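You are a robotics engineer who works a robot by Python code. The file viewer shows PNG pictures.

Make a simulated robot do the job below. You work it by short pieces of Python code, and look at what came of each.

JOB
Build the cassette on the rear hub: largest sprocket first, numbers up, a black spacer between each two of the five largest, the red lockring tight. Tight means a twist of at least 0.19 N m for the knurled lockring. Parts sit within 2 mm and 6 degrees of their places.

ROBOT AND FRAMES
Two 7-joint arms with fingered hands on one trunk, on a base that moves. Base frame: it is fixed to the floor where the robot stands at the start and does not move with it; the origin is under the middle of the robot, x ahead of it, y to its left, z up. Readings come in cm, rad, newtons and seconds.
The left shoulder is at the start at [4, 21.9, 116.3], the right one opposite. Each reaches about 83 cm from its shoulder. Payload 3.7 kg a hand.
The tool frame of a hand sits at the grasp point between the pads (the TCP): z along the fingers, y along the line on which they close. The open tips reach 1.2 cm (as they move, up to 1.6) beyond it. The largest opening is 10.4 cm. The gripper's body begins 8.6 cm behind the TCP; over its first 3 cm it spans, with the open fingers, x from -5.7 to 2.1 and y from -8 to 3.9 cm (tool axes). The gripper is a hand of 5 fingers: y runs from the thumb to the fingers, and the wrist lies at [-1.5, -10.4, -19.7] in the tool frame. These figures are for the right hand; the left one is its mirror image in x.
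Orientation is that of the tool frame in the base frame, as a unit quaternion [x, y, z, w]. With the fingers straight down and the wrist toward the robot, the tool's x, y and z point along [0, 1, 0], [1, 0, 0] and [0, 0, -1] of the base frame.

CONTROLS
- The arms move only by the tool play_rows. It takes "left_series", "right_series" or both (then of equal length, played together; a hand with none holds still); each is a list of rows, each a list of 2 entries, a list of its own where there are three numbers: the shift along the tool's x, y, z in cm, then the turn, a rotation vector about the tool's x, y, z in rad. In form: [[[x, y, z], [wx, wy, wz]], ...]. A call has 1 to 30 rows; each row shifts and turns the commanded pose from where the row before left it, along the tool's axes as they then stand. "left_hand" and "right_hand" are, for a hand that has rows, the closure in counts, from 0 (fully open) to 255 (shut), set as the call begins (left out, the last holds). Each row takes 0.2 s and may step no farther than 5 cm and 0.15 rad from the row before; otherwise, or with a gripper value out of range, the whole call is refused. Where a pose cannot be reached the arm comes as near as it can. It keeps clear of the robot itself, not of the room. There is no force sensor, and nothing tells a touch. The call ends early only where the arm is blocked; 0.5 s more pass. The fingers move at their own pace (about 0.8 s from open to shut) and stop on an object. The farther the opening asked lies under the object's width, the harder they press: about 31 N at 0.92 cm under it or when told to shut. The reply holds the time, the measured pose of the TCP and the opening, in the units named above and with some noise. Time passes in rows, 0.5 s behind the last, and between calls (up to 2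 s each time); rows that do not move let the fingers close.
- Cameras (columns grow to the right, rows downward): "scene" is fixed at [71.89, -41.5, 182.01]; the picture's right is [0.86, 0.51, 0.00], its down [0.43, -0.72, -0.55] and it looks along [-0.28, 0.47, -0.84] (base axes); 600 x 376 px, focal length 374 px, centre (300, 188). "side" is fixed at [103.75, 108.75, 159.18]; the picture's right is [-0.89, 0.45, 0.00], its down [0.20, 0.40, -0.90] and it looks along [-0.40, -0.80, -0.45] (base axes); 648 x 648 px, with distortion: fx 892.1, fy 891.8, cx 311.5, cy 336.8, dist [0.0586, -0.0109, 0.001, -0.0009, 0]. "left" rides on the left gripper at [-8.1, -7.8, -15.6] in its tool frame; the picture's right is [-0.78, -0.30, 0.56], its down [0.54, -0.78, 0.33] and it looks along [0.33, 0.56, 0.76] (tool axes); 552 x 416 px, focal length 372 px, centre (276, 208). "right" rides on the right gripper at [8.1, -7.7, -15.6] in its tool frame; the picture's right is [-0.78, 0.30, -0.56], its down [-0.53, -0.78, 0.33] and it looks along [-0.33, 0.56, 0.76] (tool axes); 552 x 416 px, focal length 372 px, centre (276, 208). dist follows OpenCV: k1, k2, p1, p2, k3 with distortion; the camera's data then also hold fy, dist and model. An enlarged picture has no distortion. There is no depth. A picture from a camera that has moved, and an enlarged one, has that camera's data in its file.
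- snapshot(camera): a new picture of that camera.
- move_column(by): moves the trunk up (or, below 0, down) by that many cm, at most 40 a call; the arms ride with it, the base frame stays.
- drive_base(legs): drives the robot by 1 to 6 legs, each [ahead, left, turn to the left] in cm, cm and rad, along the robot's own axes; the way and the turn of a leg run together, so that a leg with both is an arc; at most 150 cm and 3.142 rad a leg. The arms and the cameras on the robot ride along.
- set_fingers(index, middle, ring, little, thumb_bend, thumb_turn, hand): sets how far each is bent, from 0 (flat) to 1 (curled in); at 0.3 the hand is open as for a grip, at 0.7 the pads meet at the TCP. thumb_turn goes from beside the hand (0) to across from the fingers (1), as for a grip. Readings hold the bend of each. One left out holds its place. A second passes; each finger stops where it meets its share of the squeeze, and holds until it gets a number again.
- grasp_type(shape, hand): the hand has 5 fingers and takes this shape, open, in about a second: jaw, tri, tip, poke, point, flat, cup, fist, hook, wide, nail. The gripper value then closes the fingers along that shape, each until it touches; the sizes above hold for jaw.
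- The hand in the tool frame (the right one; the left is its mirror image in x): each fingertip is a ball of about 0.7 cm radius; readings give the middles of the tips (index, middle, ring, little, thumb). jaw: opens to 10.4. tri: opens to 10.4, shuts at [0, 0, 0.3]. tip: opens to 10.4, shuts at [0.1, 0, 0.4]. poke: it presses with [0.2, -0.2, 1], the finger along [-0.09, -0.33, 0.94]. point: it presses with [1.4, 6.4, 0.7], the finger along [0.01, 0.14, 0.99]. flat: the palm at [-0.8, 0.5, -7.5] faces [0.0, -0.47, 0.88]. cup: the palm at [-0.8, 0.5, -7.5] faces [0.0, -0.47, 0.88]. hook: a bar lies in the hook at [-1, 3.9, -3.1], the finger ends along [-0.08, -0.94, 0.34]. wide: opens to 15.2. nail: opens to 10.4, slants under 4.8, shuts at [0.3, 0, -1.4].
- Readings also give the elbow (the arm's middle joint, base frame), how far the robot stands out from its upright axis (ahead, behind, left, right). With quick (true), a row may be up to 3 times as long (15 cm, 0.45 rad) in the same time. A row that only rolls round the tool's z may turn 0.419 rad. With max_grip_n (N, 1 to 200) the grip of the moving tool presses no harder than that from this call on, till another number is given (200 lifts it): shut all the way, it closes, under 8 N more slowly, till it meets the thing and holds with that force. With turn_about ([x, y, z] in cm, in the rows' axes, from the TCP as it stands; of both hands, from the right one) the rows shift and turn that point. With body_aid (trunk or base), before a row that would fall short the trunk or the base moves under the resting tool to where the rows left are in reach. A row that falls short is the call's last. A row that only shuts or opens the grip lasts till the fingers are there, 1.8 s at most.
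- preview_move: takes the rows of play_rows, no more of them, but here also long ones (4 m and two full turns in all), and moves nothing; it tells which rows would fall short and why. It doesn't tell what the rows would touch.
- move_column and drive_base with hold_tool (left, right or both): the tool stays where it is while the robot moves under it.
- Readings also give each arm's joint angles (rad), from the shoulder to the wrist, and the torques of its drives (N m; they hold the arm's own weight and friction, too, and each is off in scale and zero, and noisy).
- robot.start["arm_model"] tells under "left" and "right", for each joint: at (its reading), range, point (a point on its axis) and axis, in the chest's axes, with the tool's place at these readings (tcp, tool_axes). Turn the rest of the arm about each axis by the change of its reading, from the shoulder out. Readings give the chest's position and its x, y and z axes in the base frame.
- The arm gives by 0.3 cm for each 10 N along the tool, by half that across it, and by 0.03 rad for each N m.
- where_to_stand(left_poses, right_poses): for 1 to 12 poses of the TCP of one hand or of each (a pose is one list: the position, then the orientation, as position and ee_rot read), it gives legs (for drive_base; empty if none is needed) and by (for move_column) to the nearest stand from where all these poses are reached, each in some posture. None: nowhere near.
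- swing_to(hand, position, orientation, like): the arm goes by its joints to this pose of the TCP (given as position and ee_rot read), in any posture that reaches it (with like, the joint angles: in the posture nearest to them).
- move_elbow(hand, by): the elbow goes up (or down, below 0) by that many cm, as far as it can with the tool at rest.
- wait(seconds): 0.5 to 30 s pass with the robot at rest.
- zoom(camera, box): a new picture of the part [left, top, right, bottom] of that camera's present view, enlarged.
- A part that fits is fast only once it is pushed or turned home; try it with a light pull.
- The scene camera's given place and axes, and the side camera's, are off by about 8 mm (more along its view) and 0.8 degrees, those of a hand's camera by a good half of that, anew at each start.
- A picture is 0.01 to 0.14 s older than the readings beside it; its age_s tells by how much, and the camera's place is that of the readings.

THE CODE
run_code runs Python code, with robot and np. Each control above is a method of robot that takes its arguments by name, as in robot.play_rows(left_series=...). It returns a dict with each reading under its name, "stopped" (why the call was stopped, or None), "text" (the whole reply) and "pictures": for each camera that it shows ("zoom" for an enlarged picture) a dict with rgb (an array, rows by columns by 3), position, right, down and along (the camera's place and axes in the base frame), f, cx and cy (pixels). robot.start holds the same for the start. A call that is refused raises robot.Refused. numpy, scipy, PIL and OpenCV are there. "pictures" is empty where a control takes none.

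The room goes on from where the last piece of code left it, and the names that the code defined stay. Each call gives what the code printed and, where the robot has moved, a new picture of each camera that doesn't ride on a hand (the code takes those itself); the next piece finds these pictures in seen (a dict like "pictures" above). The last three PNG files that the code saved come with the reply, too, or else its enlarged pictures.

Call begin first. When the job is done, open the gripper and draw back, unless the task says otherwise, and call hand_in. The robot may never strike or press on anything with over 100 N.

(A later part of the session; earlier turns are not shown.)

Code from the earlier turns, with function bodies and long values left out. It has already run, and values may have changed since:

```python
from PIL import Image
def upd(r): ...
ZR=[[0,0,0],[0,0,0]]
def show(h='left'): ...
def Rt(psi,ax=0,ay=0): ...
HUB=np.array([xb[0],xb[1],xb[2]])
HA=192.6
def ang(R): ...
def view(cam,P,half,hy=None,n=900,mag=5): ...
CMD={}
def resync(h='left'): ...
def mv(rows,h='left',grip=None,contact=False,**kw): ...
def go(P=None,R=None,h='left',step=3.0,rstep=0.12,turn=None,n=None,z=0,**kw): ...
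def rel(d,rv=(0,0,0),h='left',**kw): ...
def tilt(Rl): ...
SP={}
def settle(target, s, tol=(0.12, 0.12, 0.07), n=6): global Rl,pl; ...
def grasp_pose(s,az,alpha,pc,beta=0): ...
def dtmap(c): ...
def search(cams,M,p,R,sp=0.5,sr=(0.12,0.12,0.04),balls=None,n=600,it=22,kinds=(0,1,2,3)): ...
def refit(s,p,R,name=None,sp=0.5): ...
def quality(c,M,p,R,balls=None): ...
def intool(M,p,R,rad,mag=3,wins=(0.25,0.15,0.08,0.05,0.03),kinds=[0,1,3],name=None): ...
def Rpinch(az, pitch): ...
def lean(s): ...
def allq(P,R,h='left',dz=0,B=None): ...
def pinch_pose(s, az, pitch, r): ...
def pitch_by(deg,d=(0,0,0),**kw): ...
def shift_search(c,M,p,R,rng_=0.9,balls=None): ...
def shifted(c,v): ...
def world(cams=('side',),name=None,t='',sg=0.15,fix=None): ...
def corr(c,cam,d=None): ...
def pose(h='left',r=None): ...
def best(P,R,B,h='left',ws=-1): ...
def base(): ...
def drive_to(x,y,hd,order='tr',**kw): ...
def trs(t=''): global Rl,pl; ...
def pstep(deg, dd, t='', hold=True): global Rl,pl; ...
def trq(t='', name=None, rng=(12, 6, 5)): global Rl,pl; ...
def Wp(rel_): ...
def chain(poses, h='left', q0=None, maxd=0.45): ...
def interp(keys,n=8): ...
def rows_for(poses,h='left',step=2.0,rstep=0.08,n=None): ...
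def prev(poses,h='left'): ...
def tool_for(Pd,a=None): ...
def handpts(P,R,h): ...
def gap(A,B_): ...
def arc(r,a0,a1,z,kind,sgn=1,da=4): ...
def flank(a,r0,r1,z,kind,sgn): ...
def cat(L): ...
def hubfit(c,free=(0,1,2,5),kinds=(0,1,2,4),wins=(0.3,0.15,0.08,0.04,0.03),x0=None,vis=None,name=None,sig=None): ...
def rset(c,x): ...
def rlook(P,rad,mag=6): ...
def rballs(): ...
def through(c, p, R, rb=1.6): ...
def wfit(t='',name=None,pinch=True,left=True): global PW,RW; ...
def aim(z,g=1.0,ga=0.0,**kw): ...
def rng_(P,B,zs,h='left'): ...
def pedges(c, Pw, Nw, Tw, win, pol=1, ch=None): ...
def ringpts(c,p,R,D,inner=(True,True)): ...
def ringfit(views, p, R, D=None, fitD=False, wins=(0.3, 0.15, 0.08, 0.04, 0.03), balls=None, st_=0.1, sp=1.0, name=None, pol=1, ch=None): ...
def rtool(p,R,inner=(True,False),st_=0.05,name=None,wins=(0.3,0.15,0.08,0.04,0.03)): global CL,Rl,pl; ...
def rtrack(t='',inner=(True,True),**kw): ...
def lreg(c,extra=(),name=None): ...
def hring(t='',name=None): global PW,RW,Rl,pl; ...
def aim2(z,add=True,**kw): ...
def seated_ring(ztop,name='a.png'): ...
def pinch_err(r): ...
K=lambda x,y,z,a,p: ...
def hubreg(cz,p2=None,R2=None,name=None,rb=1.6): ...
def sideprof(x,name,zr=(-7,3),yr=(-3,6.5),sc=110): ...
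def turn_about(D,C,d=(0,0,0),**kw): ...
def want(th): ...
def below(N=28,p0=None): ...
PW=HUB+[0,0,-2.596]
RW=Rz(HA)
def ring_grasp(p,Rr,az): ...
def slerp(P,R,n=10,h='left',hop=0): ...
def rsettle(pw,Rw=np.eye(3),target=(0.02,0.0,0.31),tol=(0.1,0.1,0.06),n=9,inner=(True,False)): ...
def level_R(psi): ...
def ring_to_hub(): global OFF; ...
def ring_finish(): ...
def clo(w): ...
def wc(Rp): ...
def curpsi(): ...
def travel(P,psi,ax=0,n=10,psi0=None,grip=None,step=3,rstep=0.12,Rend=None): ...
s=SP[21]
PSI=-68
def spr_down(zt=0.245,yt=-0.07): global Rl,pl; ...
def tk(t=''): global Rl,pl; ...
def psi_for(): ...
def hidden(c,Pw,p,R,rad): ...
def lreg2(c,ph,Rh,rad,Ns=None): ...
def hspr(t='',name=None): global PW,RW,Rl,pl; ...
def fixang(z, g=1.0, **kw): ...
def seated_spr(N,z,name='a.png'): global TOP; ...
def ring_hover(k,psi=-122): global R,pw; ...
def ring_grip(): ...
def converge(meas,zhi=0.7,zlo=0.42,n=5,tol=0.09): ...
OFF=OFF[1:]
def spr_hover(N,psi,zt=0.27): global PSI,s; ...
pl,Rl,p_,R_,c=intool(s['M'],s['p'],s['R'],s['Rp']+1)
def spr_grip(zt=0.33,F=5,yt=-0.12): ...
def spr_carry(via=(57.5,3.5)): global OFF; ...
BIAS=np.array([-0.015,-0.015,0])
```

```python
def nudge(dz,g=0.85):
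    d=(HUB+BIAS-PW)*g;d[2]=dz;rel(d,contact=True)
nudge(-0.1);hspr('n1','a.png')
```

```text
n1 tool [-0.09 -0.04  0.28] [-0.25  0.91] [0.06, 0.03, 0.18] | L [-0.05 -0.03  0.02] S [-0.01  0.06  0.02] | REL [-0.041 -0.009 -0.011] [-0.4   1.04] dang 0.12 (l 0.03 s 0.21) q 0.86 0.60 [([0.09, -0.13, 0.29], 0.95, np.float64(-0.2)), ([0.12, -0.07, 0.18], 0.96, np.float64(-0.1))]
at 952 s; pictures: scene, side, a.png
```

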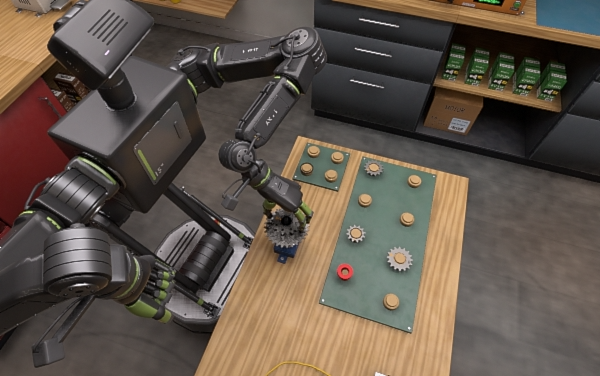

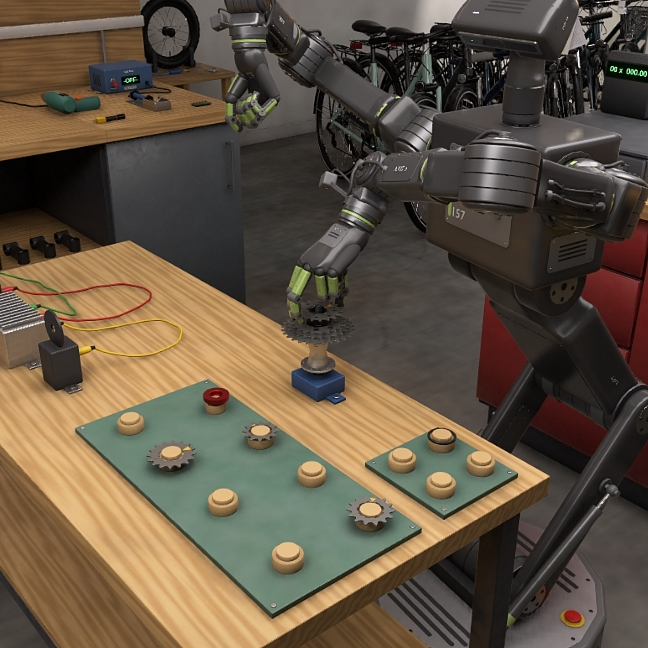

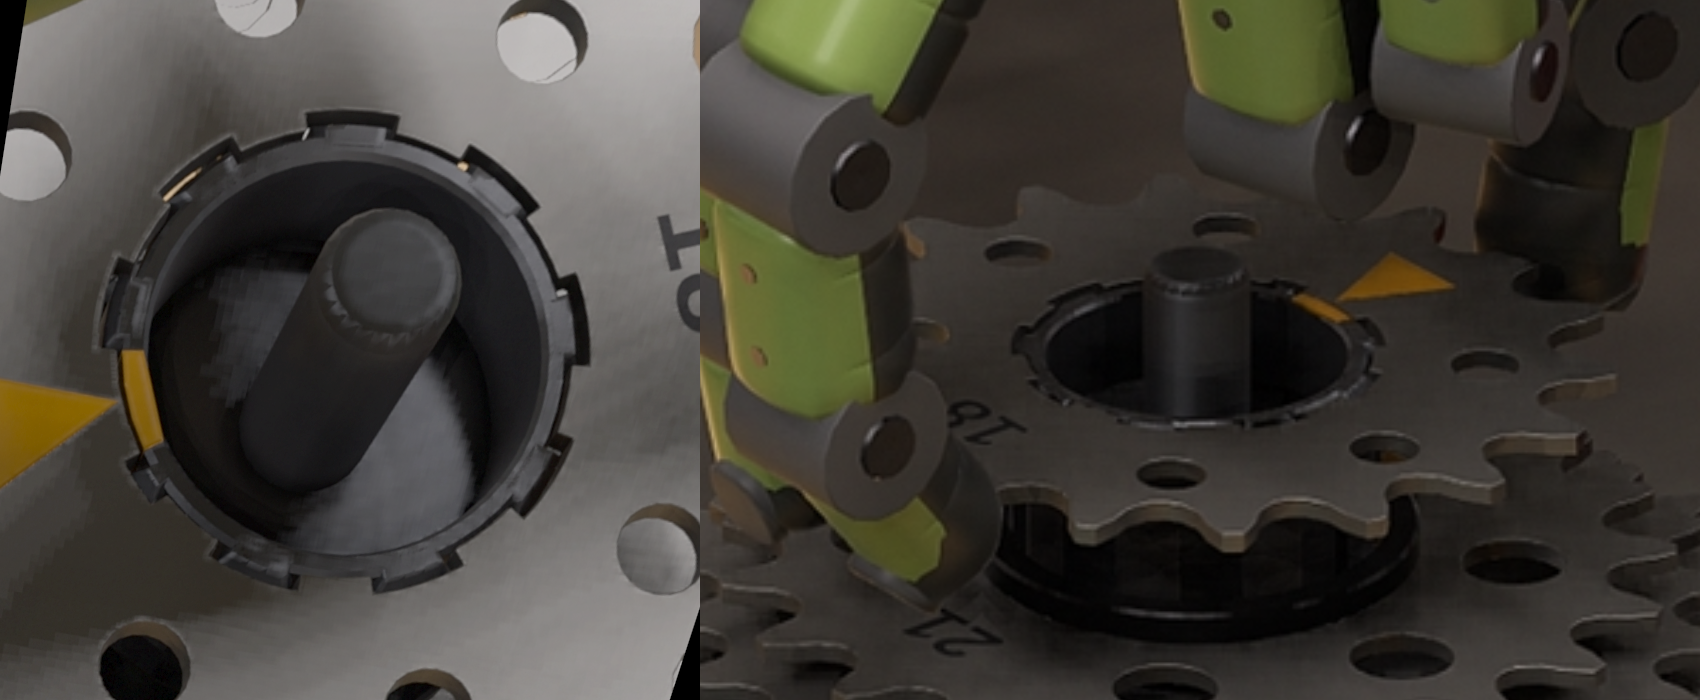

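```python
def spr_finish(N,zseat):
    zr=zseat+0.55
    nudge(-0.3,0.5);hspr('d1');assert np.abs(tilt(RW)).max()<3.5
    dz=zr-(PW[2]-HUB[2])
    if dz<-0.15: rel([0,0,dz],step=0.22,contact=True);hspr('d2')
    mv([ZR]*3,grip=clo(wc(s['Rp'])+1.3),contact=True);rel([0,0,6],step=1.5)
    seated_spr(N,zseat)
spr_finish(18,-1.596)
```

```text
d1 tool [-0.07 -0.04  0.3 ] [-1.68  0.95] [0.03, 0.04, 0.17] | L [-0.02 -0.05 -0.34] S [ 0.05  0.09 -0.32] | REL [-0.011 -0.031 -0.381] [-0.09 -0.34] dang 0.05 (l -0.01 s 0.11) q 0.88 0.61 [([0.09, -0.09, 0.18], 0.94, np.float64(-0.1)), ([0.12, -0.02, 0.07], 0.95, np.float64(-0.0))]
d2 tool [-0.01 -0.06  0.28] [-3.56  0.93] [0.01, 0.08, 0.1] | L [-0.03 -0.06 -0.95] S [ 0.02  0.06 -0.94] | REL [-0.022 -0.03  -0.986] [ 0.47 -2.15] dang -0.12 (l -0.10 s -0.15) q 0.87 0.56 [([-0.0, -0.08, 0.05], 0.91, np.float64(0.0)), ([0.02, -0.02, -0.05], 0.94, np.float64(0.1))]
seated 18 side [-0.025  0.009 -1.562] [0.19 0.21] -0.16 q0.67 | left tilt [0.13 0.22] -0.08 q0.93
at 956 s; pictures: scene, side, a.png
```

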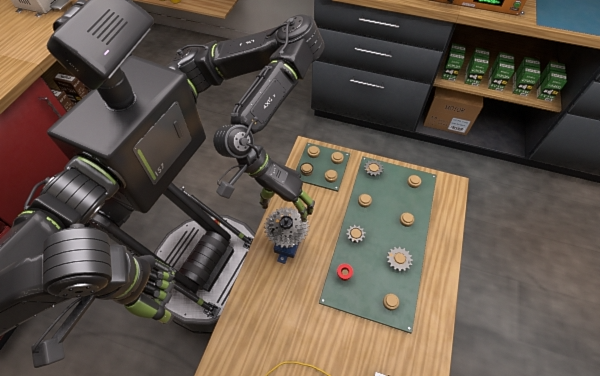

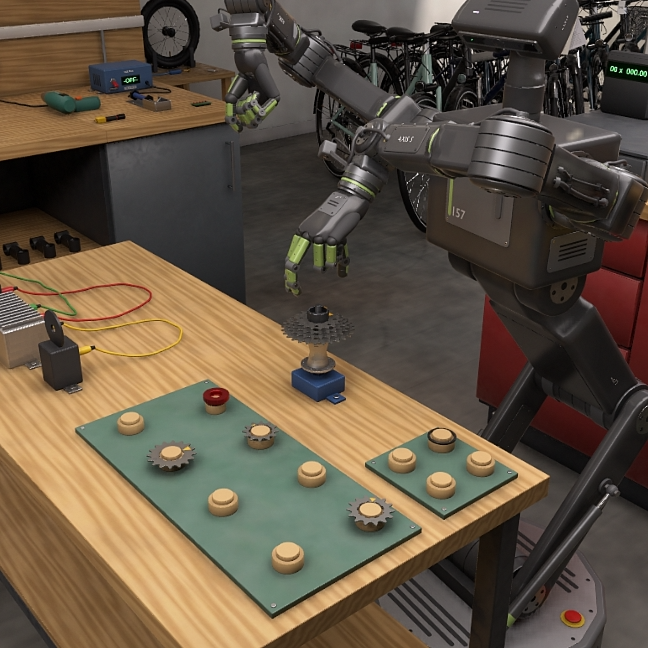

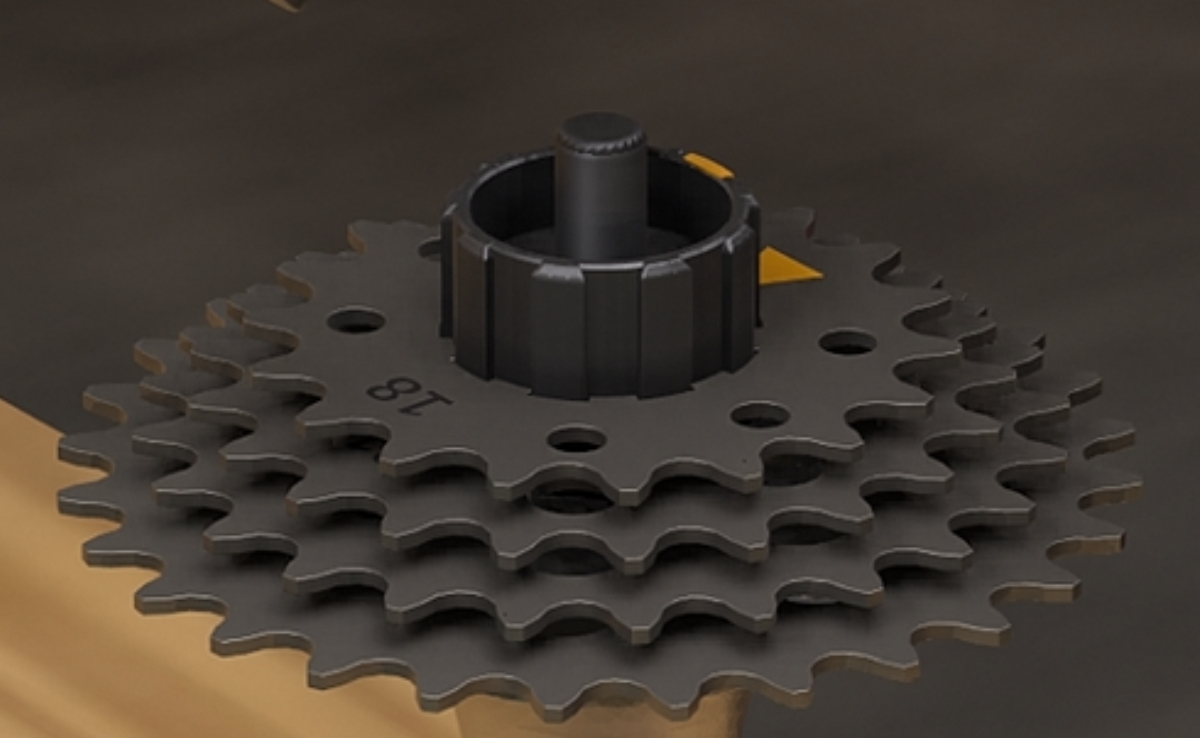

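```python
resync('left');rel([0,0,1.5]);ring_hover(1);ring_grip()
```

```text
left p [38.27 18.42 92.21] yaw -122.27 z [-0.0163 -0.0203 -0.9997] w 5.56 q [ 1.44  1.1  -1.56  1.76  2.17 -1.5  -1.62] elb [ 20.  41. 114.]
[38.25133333 18.08492663 87.94597663] [ 0.01  0.06 -0.06] [0.96, 0.9]
[0.16142477 0.21058001 1.7429969 ] 0.92
  settle [-0.079 -0.057  0.417] [-0.09  1.33] 0.89
  settle [-0.033 -0.038  0.416] [-0.18  1.37] 0.85
  settle [-0.033 -0.073  0.331] [-0.12  1.33] 0.85
 w 4.98 p [38.22, 18.12, 87.76] tips [[-0.79, 3.26, 0.37], [0.81, 3.18, 0.28], [2.47, -0.76, -5.5], [-0.03, -3.27, 0.32]] bend [0.51, 0.51, 0.95, 0.96, 0.51, 1.0]
pre in tool [ 0.007 -0.027  0.301] [-0.13  0.95] world [38.18 18.08 87.84] [0.21 0.34] q 0.81 w 4.43 [[-0.84, 2.87, 0.44], [0.85, 2.88, 0.39], [0.03, -3.02, 0.26]]
  settle [-0.004 -0.037  0.278] [-0.12  1.27] 0.83
171 in tool [-0.033 -0.016  0.274] [-0.95  1.38] world [38.14 18.1  87.87] [-0.72  0.42] q 0.86 w 3.84 [[-0.94, 2.63, 0.41], [0.88, 2.51, 0.47], [0.08, -2.61, 0.27]]
wait in tool [-0.009 -0.015  0.287] [0.44 0.98] world [38.16 18.08 87.86] [0.67 0.01] q 0.86 w 3.89 [[-0.94, 2.63, 0.41], [0.88, 2.51, 0.47], [0.08, -2.61, 0.27]]
up in tool [-0.013 -0.017  0.278] [0.54 0.86] world [38.1  17.93 88.  ] [0.94 0.06] q 0.69 w 3.89 [[-0.94, 2.63, 0.41], [0.88, 2.51, 0.47], [0.08, -2.61, 0.27]]
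at 972 s; pictures: scene, side, a.png
```

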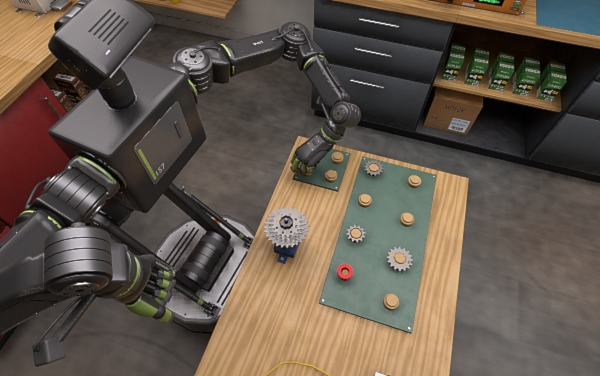

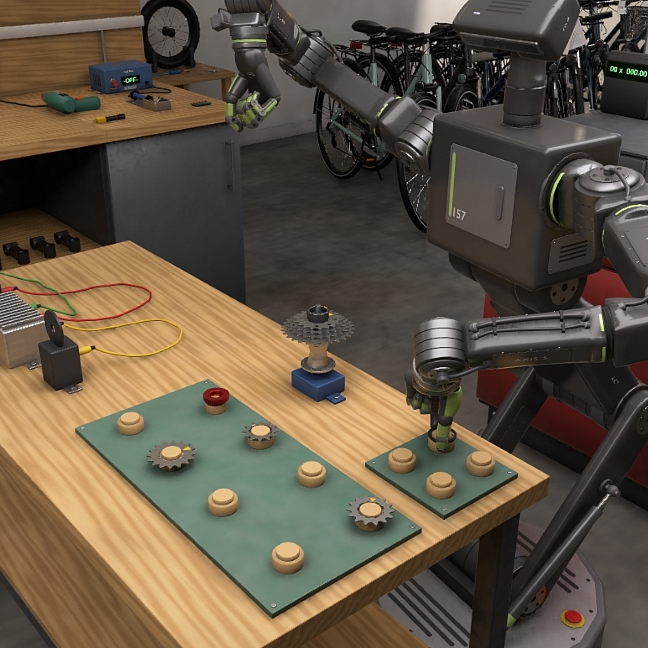

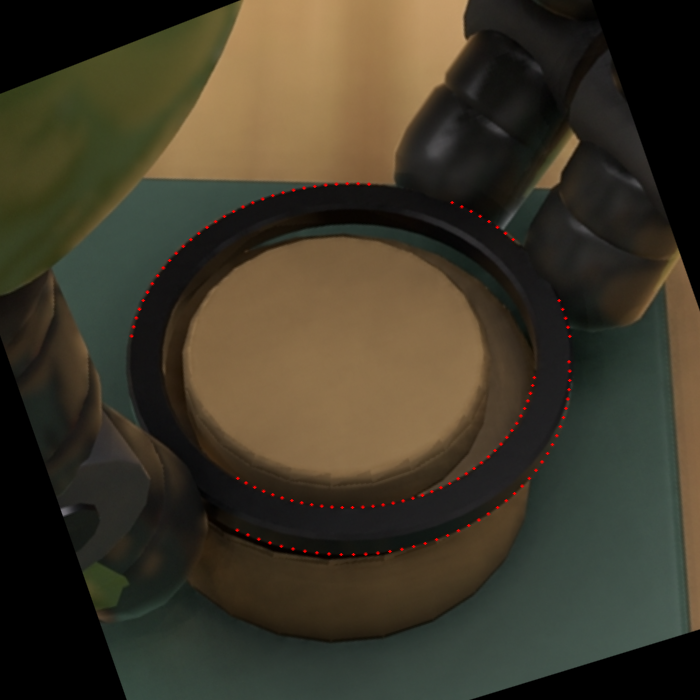

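```python
rel([0.1,0,1.5],step=0.5);rtrack('lift');rel([0,0,1.5],step=1)
go([48,12,91.5],None,step=1.5);rtrack('inboard')
BIAS=np.array([-0.015,-0.015,0]);ring_to_hub()
if np.hypot(*(PW-HUB-BIAS)[:2])>0.09: print(converge(hring,zhi=0.8,zlo=0.48,n=6))
hring('now','a.png')
```

```text
lift in tool [-0.024 -0.022  0.253] [0.33 0.65] world [38.26 17.97 89.68] [0.85 0.4 ] q 0.84 w 3.89 [[-0.94, 2.63, 0.41], [0.88, 2.51, 0.47], [0.08, -2.61, 0.27]]
inboard in tool [-0.087 -0.077  0.197] [0.47 0.24] world [47.98 12.31 91.14] [1.17 0.57] q 0.88 w 3.79 [[-0.94, 2.63, 0.41], [0.88, 2.51, 0.47], [-0.06, -2.7, 0.3]]
over in tool [-0.07  -0.081  0.216] [1.84 0.8 ] world [ 46.19  -6.21 103.2 ] [ 0.88 -1.28] q 0.75 w 3.74 [[-0.94, 2.63, 0.41], [0.85, 2.52, 0.41], [0.02, -2.68, 0.27]]
1.5 in tool [-0.07 -0.07  0.22] [1.95 1.05] | left rel [0.096 0.021 1.454] q [0.83] reg [-0.   -0.14 -0.09] 0.91 | REL [0.084 0.057 1.549] [-0.18 -0.74] [0.7, 0.72] [-0.    0.01 -0.02] w 3.74
0.9 in tool [-0.07 -0.07  0.22] [2.   1.11] | left rel [-0.033 -0.01   0.999] q [0.83] reg [ 0.01 -0.02  0.01] 0.93 | REL [-0.04   0.018  1.082] [-0.16 -0.82] [0.74, 0.69] [-0.    0.01 -0.02] w 3.74
0.45 in tool [-0.05 -0.05  0.26] [2.05 1.21] | left rel [-0.047  0.046  0.353] q [0.69] reg [-0.02 -0.08 -0.02] 0.95 | REL [-0.057  0.085  0.463] [ 0.19 -0.91] [0.68, 0.46] [-0.01  0.02 -0.02] w 3.74
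c0 in tool [-0.06 -0.06  0.24] [1.94 1.07] | left rel [-0.055  0.062  0.589] q [0.8] reg [-0.06  0.05 -0.13] 0.94 | REL [-0.081  0.119  0.674] [-0.16 -0.68] [0.76, 0.69] [ 0.01 -0.   -0.01] w 3.74
c1 in tool [-0.06 -0.05  0.25] [2.14 1.05] | left rel [-0.045 -0.003  0.427] q [0.64] reg [-0.08 -0.07  0.02] 0.94 | REL [-0.053  0.025  0.521] [ 0.16 -0.85] [0.62, 0.5] [-0.01  0.02 -0.02] w 3.74
True
now in tool [-0.06 -0.06  0.25] [2.17 1.04] | left rel [-0.045 -0.001  0.429] q [0.64] reg [-0.08 -0.07  0.02] 0.94 | REL [-0.053  0.024  0.52 ] [ 0.17 -0.88] [0.64, 0.5] [-0.01  0.02 -0.02] w 3.74
at 984 s; pictures: scene, side, a.png
```

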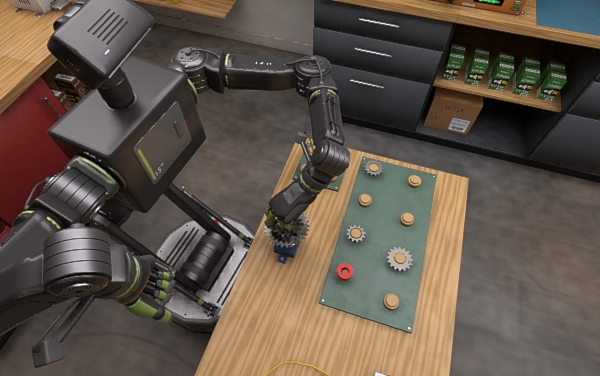

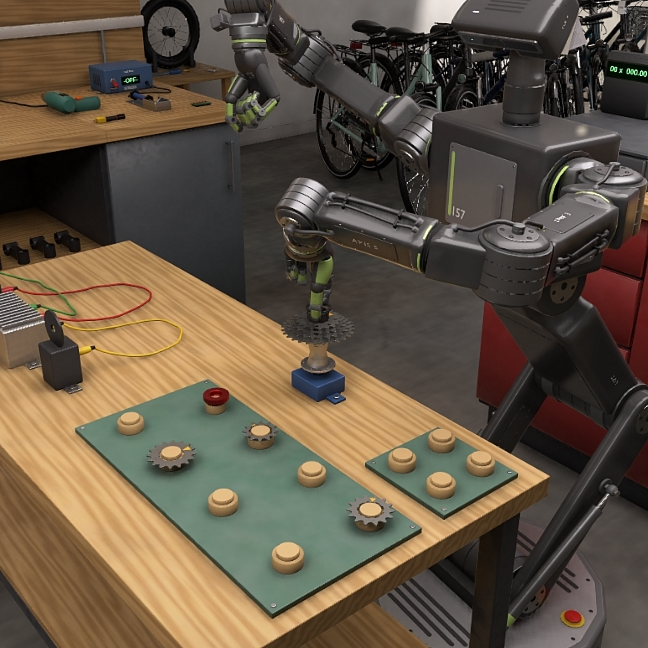

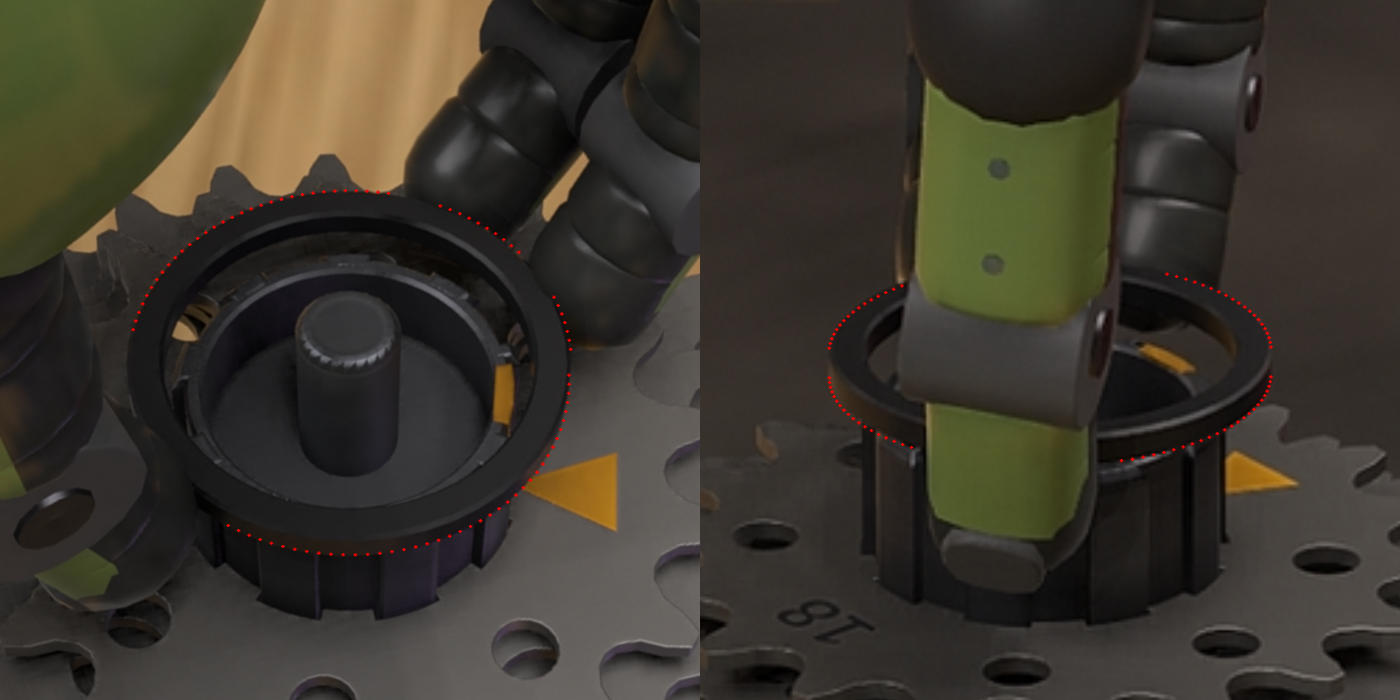

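```python
aim2(0.08,step=0.2);hring('0.08','a.png')
if np.hypot(*(PW-HUB-BIAS)[:2])<0.06 and PW[2]-HUB[2]<0.2 and np.abs(tilt(RW)).max()<3.5: ring_finish()
```

```text
0.08 in tool [-0.03 -0.02  0.3 ] [3.51 1.09] | left rel [ 0.044 -0.127 -0.09 ] q [0.65] reg [-0.06 -0.02 -0.07] 0.94 | REL [ 0.026 -0.05   0.07 ] [ 2.15 -1.62] [0.63, 0.54] [-0.01  0.02 -0.02] w 3.73
down in tool [-0.01 -0.13  0.45] [5.83 2.26] | left rel [ 0.025  0.012 -0.719] q [0.4] reg [ 0.01 -0.05 -0.1 ] 0.88 | REL [ 0.004  0.066 -0.582] [ 3.8  -4.18] [0.36, 0.31] [-0.01  0.01 -0.01] w 3.69
ring [-0.013 -0.017 -1.287] [0.09 0.1 ] [0.99, 0.99]
at 989 s; pictures: scene, side, a.png, b.png
```

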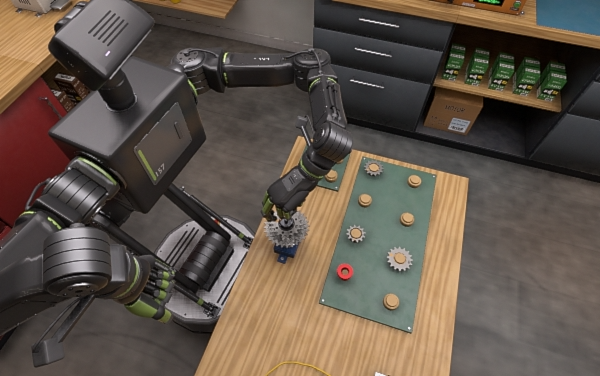

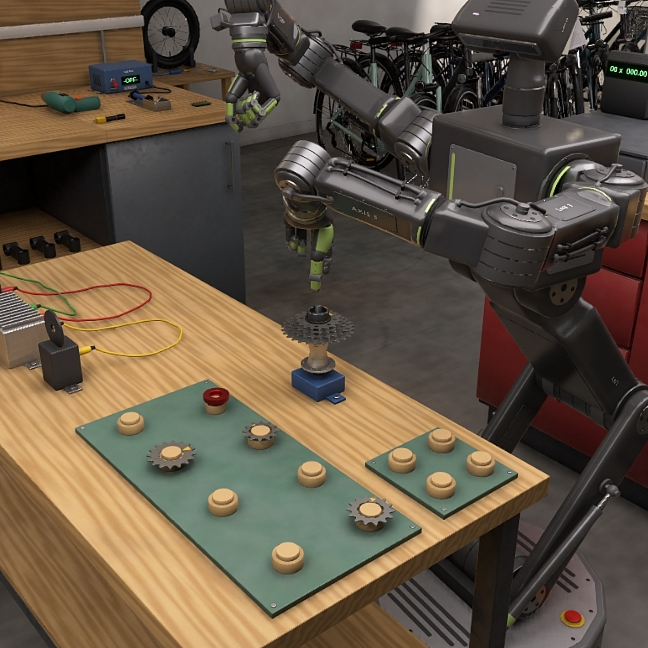

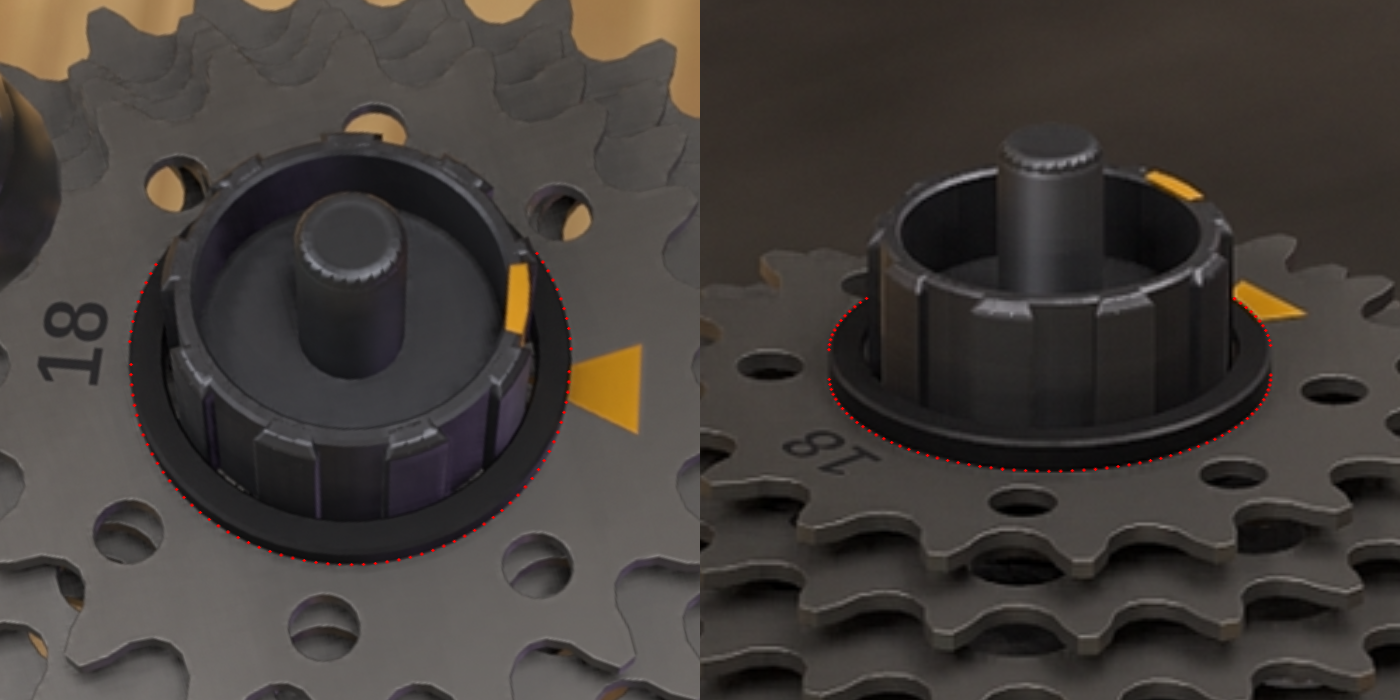

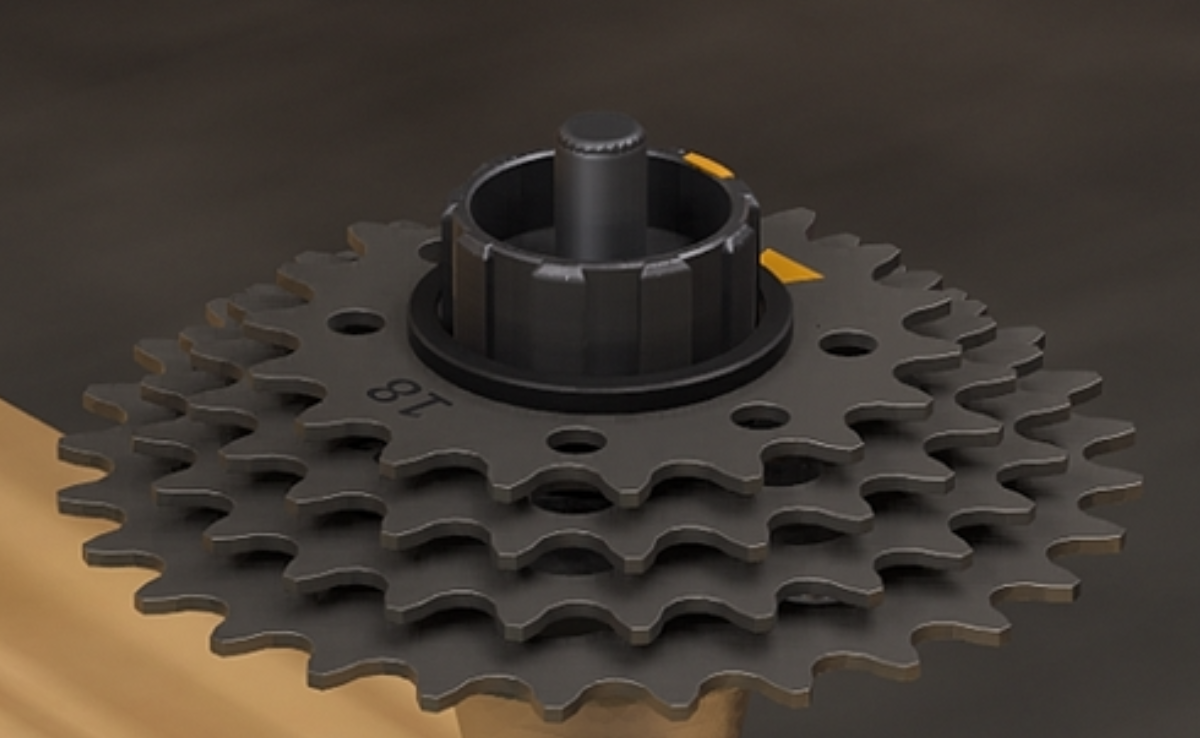

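```python
def spr_hover(N,psi,zt=0.33,ax=-1.0):
    global s,PSI
    s=SP[N];PSI=psi;resync('left');p0=CMD['left'][0];go([p0[0],p0[1],max(p0[2],105)],None)
    travel([s['p'][0],s['p'][1],102],psi,ax,grip=clo(wc(s['Rp'])+1.4));go(s['p']+[0,0,4.5],Rt(psi,ax),step=2.5,max_grip_n=5);show()
    refit(s,s['p'],s['R'],sp=0.3);spr_down(zt,-0.1)
spr_hover(16,10);spr_grip(0.32,F=5,yt=-0.1)
```

```text
left p [74.82  4.86 92.28] yaw 9.98 z [ 0.0154  0.0028 -0.9999] w 7.75 q [ 1.61  0.11 -1.95  0.75  1.35 -0.87  0.92] elb [ 38.  17. 117.]
fit n [254, 350] med mm [0.038, 0.076] shifts [[-0.103, -0.026, -0.015], [0.0, 0.0, 0.0]]
[74.94635811  4.90431873 87.90076459] [0.18 0.25] -174.56292716123045
[ 0.05727831 -0.30596557  1.52013323]
  settle [0.025 0.002 0.519] [0.15 0.81]
  settle [ 0.045 -0.018  0.315] [0.22 0.7 ]
pre w 6.85 p [74.88, 4.81, 87.89] tips [[-0.78, 4.12, 0.38], [0.93, 4.06, 0.4], [2.58, -0.73, -5.42], [-0.01, -4.14, 0.28]] bend [0.44, 0.44, 0.95, 0.96, 0.43, 0.99]
in tool [-0.005 -0.114  0.246] tilt [0.18 0.87] world [74.87   4.828 87.825] ang -174.43 wtilt [0.02 0.15] w 6.85
   ball centre below top face: I 0.13 M 0.15 T 0.13
  settle [-0.006 -0.115  0.245] [0.16 0.91]
  settle [-0.05  -0.06   0.298] [0.21 0.82]
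pre in tool [-0.05 -0.06  0.3 ] [0.2  0.81] depth [0.08, 0.1, 0.1] w 6.88 | world [74.9   4.78 87.84] ang 185.46 [0.01 0.17] q0.88
5N in tool [-0.08 -0.15  0.27] [-0.16  0.59] depth [0.1, 0.07, 0.09] w 6.38 | world [74.83  4.7  87.89] ang 185.43 [-0.17 -0.23] q0.91
up in tool [-0.1  -0.15  0.26] [-0.79  0.66] depth [0.09, 0.08, 0.05] w 6.38 | world [74.87  4.77 88.18] ang 185.87 [-0.07 -0.92] q0.89
wait in tool [-0.04 -0.14  0.27] [-0.04  0.76] depth [0.13, 0.13, 0.08] w 6.38 | world [74.88  4.84 88.16] ang 185.30 [-0.08 -0.16] q0.88
at 1006 s; pictures: scene, side, a.png
```

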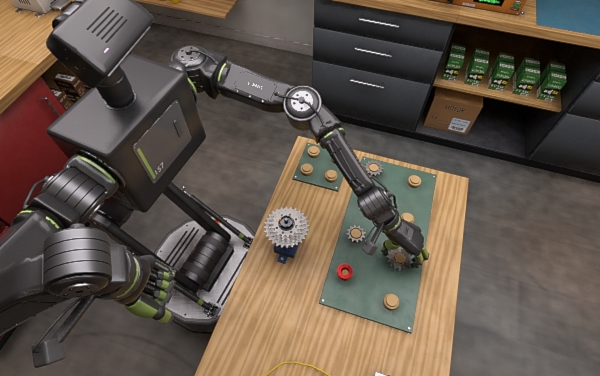

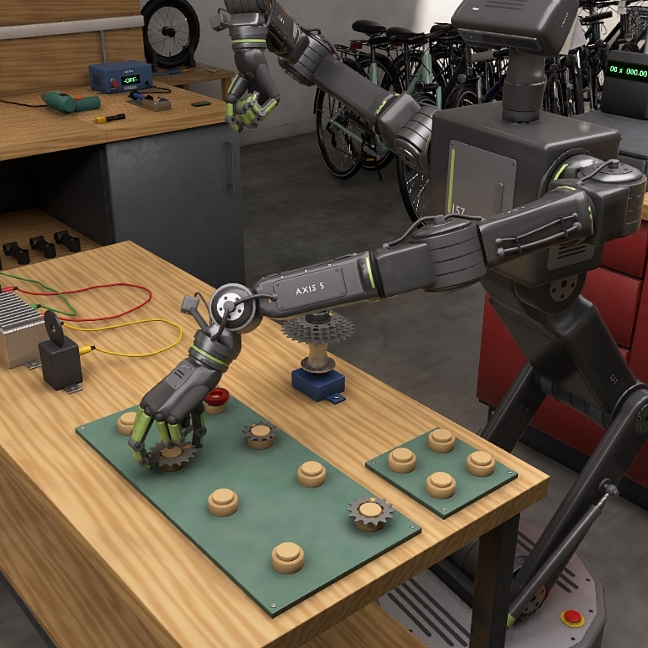

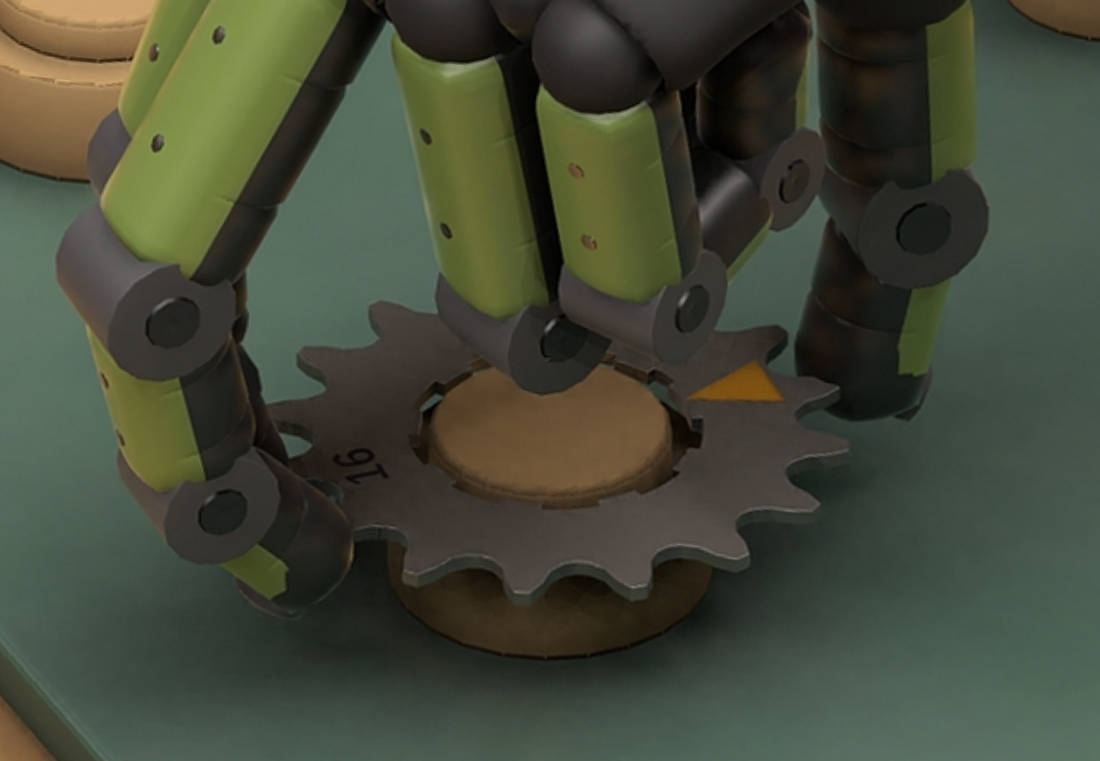

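```python
spr_carry((61,5))
fixang(1.0,step=0.4);hspr('1.0')
aim2(0.45,step=0.3);hspr('0.45')
if np.hypot(*(PW-HUB-BIAS)[:2])>0.09: print(converge(hspr,zhi=0.75,zlo=0.42,n=6))
hspr('now','a.png')
```

```text
lift in tool [-0.04 -0.13  0.3 ] [-0.01  0.7 ] depth [0.11, 0.1, 0.05] w 6.38 | world [74.89  4.64 91.43] ang 185.60 [-0.33  0.02] q0.87
carried in tool [-0.08 -0.15  0.27] [0.04 0.87] depth [0.13, 0.11, 0.08] w 6.37 | world [60.93  4.73 92.77] ang 192.92 [0.38 0.49] q0.83
over in tool [-0.09 -0.15  0.27] [0.08 0.69] depth [0.14, 0.12, 0.07] w 6.37 | world [ 46.26  -6.12 102.72] ang 192.50 [0.05 0.22] q0.89
left p [ 46.21  -5.91 103.15] yaw 16.26 z [ 0.01  0.   -1.  ] w 6.37 q [ 2.15  0.23 -1.9   2.03  1.38 -1.4   1.99] elb [ 32.  20. 133.]
1.7 tool [-0.09 -0.15  0.27] [0.1  0.72] [0.14, 0.12, 0.08] | L [0.13 0.07 1.52] S [0.21 0.23 1.51] | REL [0.149 0.119 1.447] [0.19 0.12] dang -0.11 (l -0.18 s -0.03) q 0.86 0.50 [([0.13, 0.04, -0.05], 0.95, np.float64(-0.0)), ([0.12, 0.02, -0.06], 0.93, np.float64(-0.1))]
1.0 tool [-0.09 -0.15  0.27] [0.11 0.73] [0.14, 0.12, 0.08] | L [ 0.05 -0.05  1.2 ] S [0.12 0.1  1.2 ] | REL [ 0.065 -0.009  1.141] [-0.2  -0.16] dang -0.08 (l -0.12 s -0.03) q 0.89 0.51 [([0.12, -0.09, -0.05], 0.94, np.float64(0.1)), ([0.12, -0.1, -0.06], 0.93, np.float64(0.0))]
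0.45 tool [-0.09 -0.15  0.28] [0.03 0.82] [0.12, 0.11, 0.07] | L [ 0.06 -0.11  0.5 ] S [0.14 0.02 0.49] | REL [ 0.084 -0.073  0.44 ] [-0.01 -0.14] dang -0.08 (l -0.09 s -0.06) q 0.89 0.60 [([0.07, 0.01, 0.03], 0.9, np.float64(-0.0)), ([0.06, -0.01, 0.04], 0.95, np.float64(-0.1))]
c0 tool [-0.09 -0.15  0.28] [0.06 0.79] [0.13, 0.11, 0.07] | L [ 0.05 -0.12  0.76] S [0.13 0.03 0.75] | REL [ 0.076 -0.078  0.699] [-0.09 -0.21] dang -0.10 (l -0.11 s -0.10) q 0.89 0.60 [([0.13, 0.13, -0.15], 0.92, np.float64(0.1)), ([0.12, 0.11, -0.15], 0.93, np.float64(-0.0))]
c1 tool [-0.06 -0.14  0.28] [0.86 0.87] [0.13, 0.06, 0.08] | L [0.1  0.   0.54] S [0.17 0.14 0.55] | REL [0.117 0.035 0.493] [-0.3   0.76] dang -1.26 (l -1.31 s -1.20) q 0.87 0.55 [([0.12, 0.09, 0.04], 0.89, np.float64(0.0)), ([0.11, 0.07, 0.04], 0.97, np.float64(-0.0))]
c2 tool [-0.09 -0.16  0.28] [-0.97  0.67] [0.12, 0.11, 0.19] | L [ 0.01 -0.02  0.82] S [0.08 0.1  0.81] | REL [0.029 0.012 0.765] [ 0.07 -1.09] dang -0.70 (l -0.74 s -0.66) q 0.90 0.56 [([-0.03, 0.04, 0.08], 0.92, np.float64(0.0)), ([-0.04, 0.02, 0.09], 0.9, np.float64(-0.0))]
c3 tool [-0.15 -0.16  0.28] [-1.08  0.56] [0.12, 0.11, 0.11] | L [ 0.11 -0.12  0.49] S [ 0.18 -0.    0.51] | REL [ 0.124 -0.099  0.459] [-0.07 -1.17] dang 0.54 (l 0.51 s 0.56) q 0.85 0.55 [([0.09, -0.07, 0.04], 0.95, np.float64(0.2)), ([0.08, -0.09, 0.04], 0.93, np.float64(0.1))]
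c4 tool [-0.11 -0.15  0.27] [-0.46  0.71] [0.13, 0.11, 0.15] | L [-0.07 -0.07  0.68] S [0.   0.06 0.68] | REL [-0.049 -0.038  0.628] [-0.1  -0.63] dang 0.22 (l 0.18 s 0.26) q 0.88 0.56 [([0.07, 0.05, -0.06], 0.96, np.float64(0.0)), ([0.07, 0.04, -0.06], 0.94, np.float64(-0.0))]
c5 tool [-0.08 -0.15  0.28] [-0.25  0.79] [0.12, 0.1, 0.15] | L [-0.09 -0.04  0.59] S [-0.03  0.08  0.58] | REL [-0.076 -0.006  0.539] [-0.06 -0.35] dang -0.01 (l -0.02 s 0.00) q 0.86 0.60 [([0.05, 0.05, 0.16], 0.93, np.float64(0.1)), ([0.04, 0.04, 0.15], 0.96, np.float64(0.0))]
True
now tool [-0.08 -0.15  0.28] [-0.23  0.77] [0.12, 0.1, 0.15] | L [-0.09 -0.04  0.58] S [-0.03  0.07  0.58] | REL [-0.076 -0.007  0.539] [-0.08 -0.33] dang -0.00 (l -0.02 s 0.02) q 0.88 0.61 [([0.05, 0.05, 0.16], 0.93, np.float64(0.1)), ([0.04, 0.04, 0.15], 0.96, np.float64(-0.0))]
at 1022 s; pictures: scene, side, a.png
```

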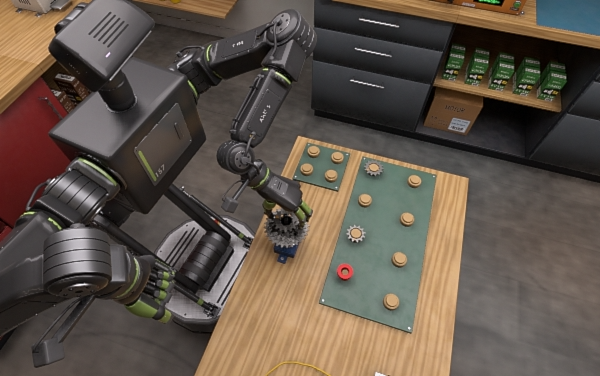

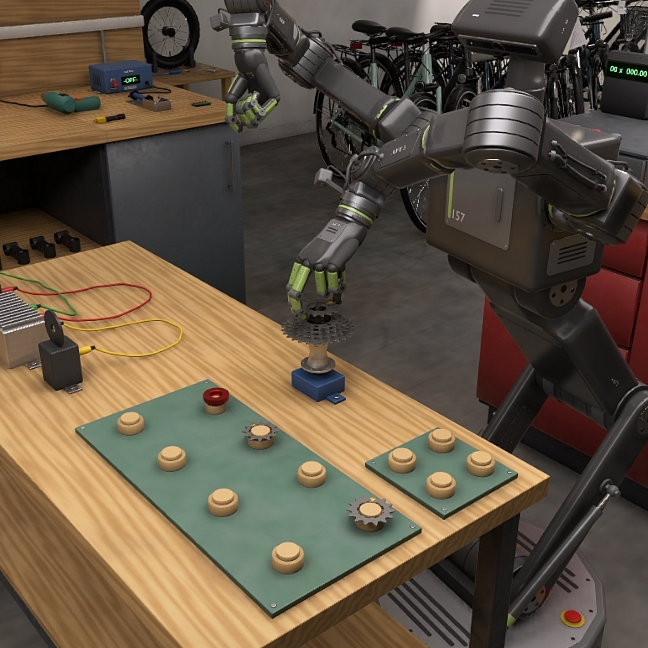

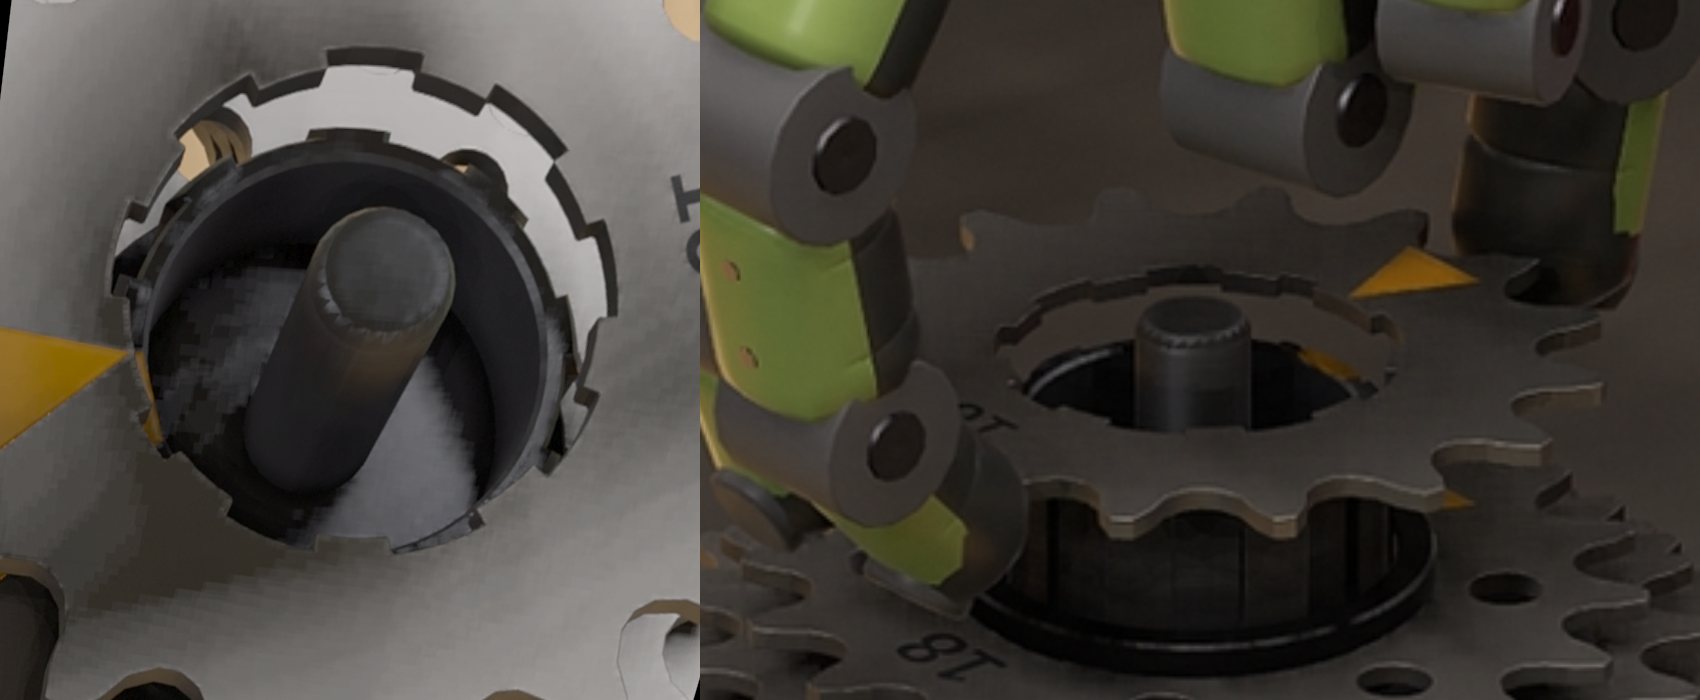

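```python
def enter(z0=0.03,zin=0.03):
    aim2(z0,step=0.17);hspr('e0')
    for i in range(3):
        e=np.hypot(*(PW-HUB-BIAS)[:2])
        if e<0.045 and PW[2]-HUB[2]<zin: break
        if np.abs(tilt(RW)).max()>3.5 or abs(ang(RW)%360-HA)>1.5: break
        nudge(-0.1 if e>0.05 else -0.14);hspr('n%d'%i)
    hspr('now','a.png')
enter()
```

```text
e0 tool [-0.09 -0.15  0.27] [0.07 0.73] [0.14, 0.11, 0.16] | L [-0.08 -0.01  0.13] S [-0.    0.14  0.15] | REL [-0.067  0.02   0.084] [-0.22 -0.17] dang 0.00 (l 0.00 s -0.00) q 0.92 0.54 [([0.1, 0.02, 0.04], 0.96, np.float64(0.1)), ([0.1, 0.01, 0.03], 0.96, np.float64(0.1))]
n0 tool [-0.08 -0.16  0.27] [-0.66  0.8 ] [0.12, 0.11, 0.16] | L [-0.01 -0.05  0.05] S [0.06 0.08 0.04] | REL [ 0.01  -0.014 -0.011] [ 0.06 -0.8 ] dang -0.01 (l -0.09 s 0.08) q 0.92 0.55 [([0.03, 0.14, 0.05], 0.9, np.float64(0.0)), ([0.02, 0.12, 0.07], 0.92, np.float64(0.0))]
now tool [-0.08 -0.16  0.27] [-0.65  0.82] [0.12, 0.11, 0.16] | L [-0.01 -0.05  0.05] S [0.07 0.08 0.04] | REL [ 0.009 -0.014 -0.01 ] [ 0.07 -0.79] dang -0.01 (l -0.08 s 0.06) q 0.91 0.58 [([0.03, 0.14, 0.05], 0.92, np.float64(0.0)), ([0.02, 0.12, 0.07], 0.92, np.float64(0.0))]
at 1023 s; pictures: scene, side, a.png
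```

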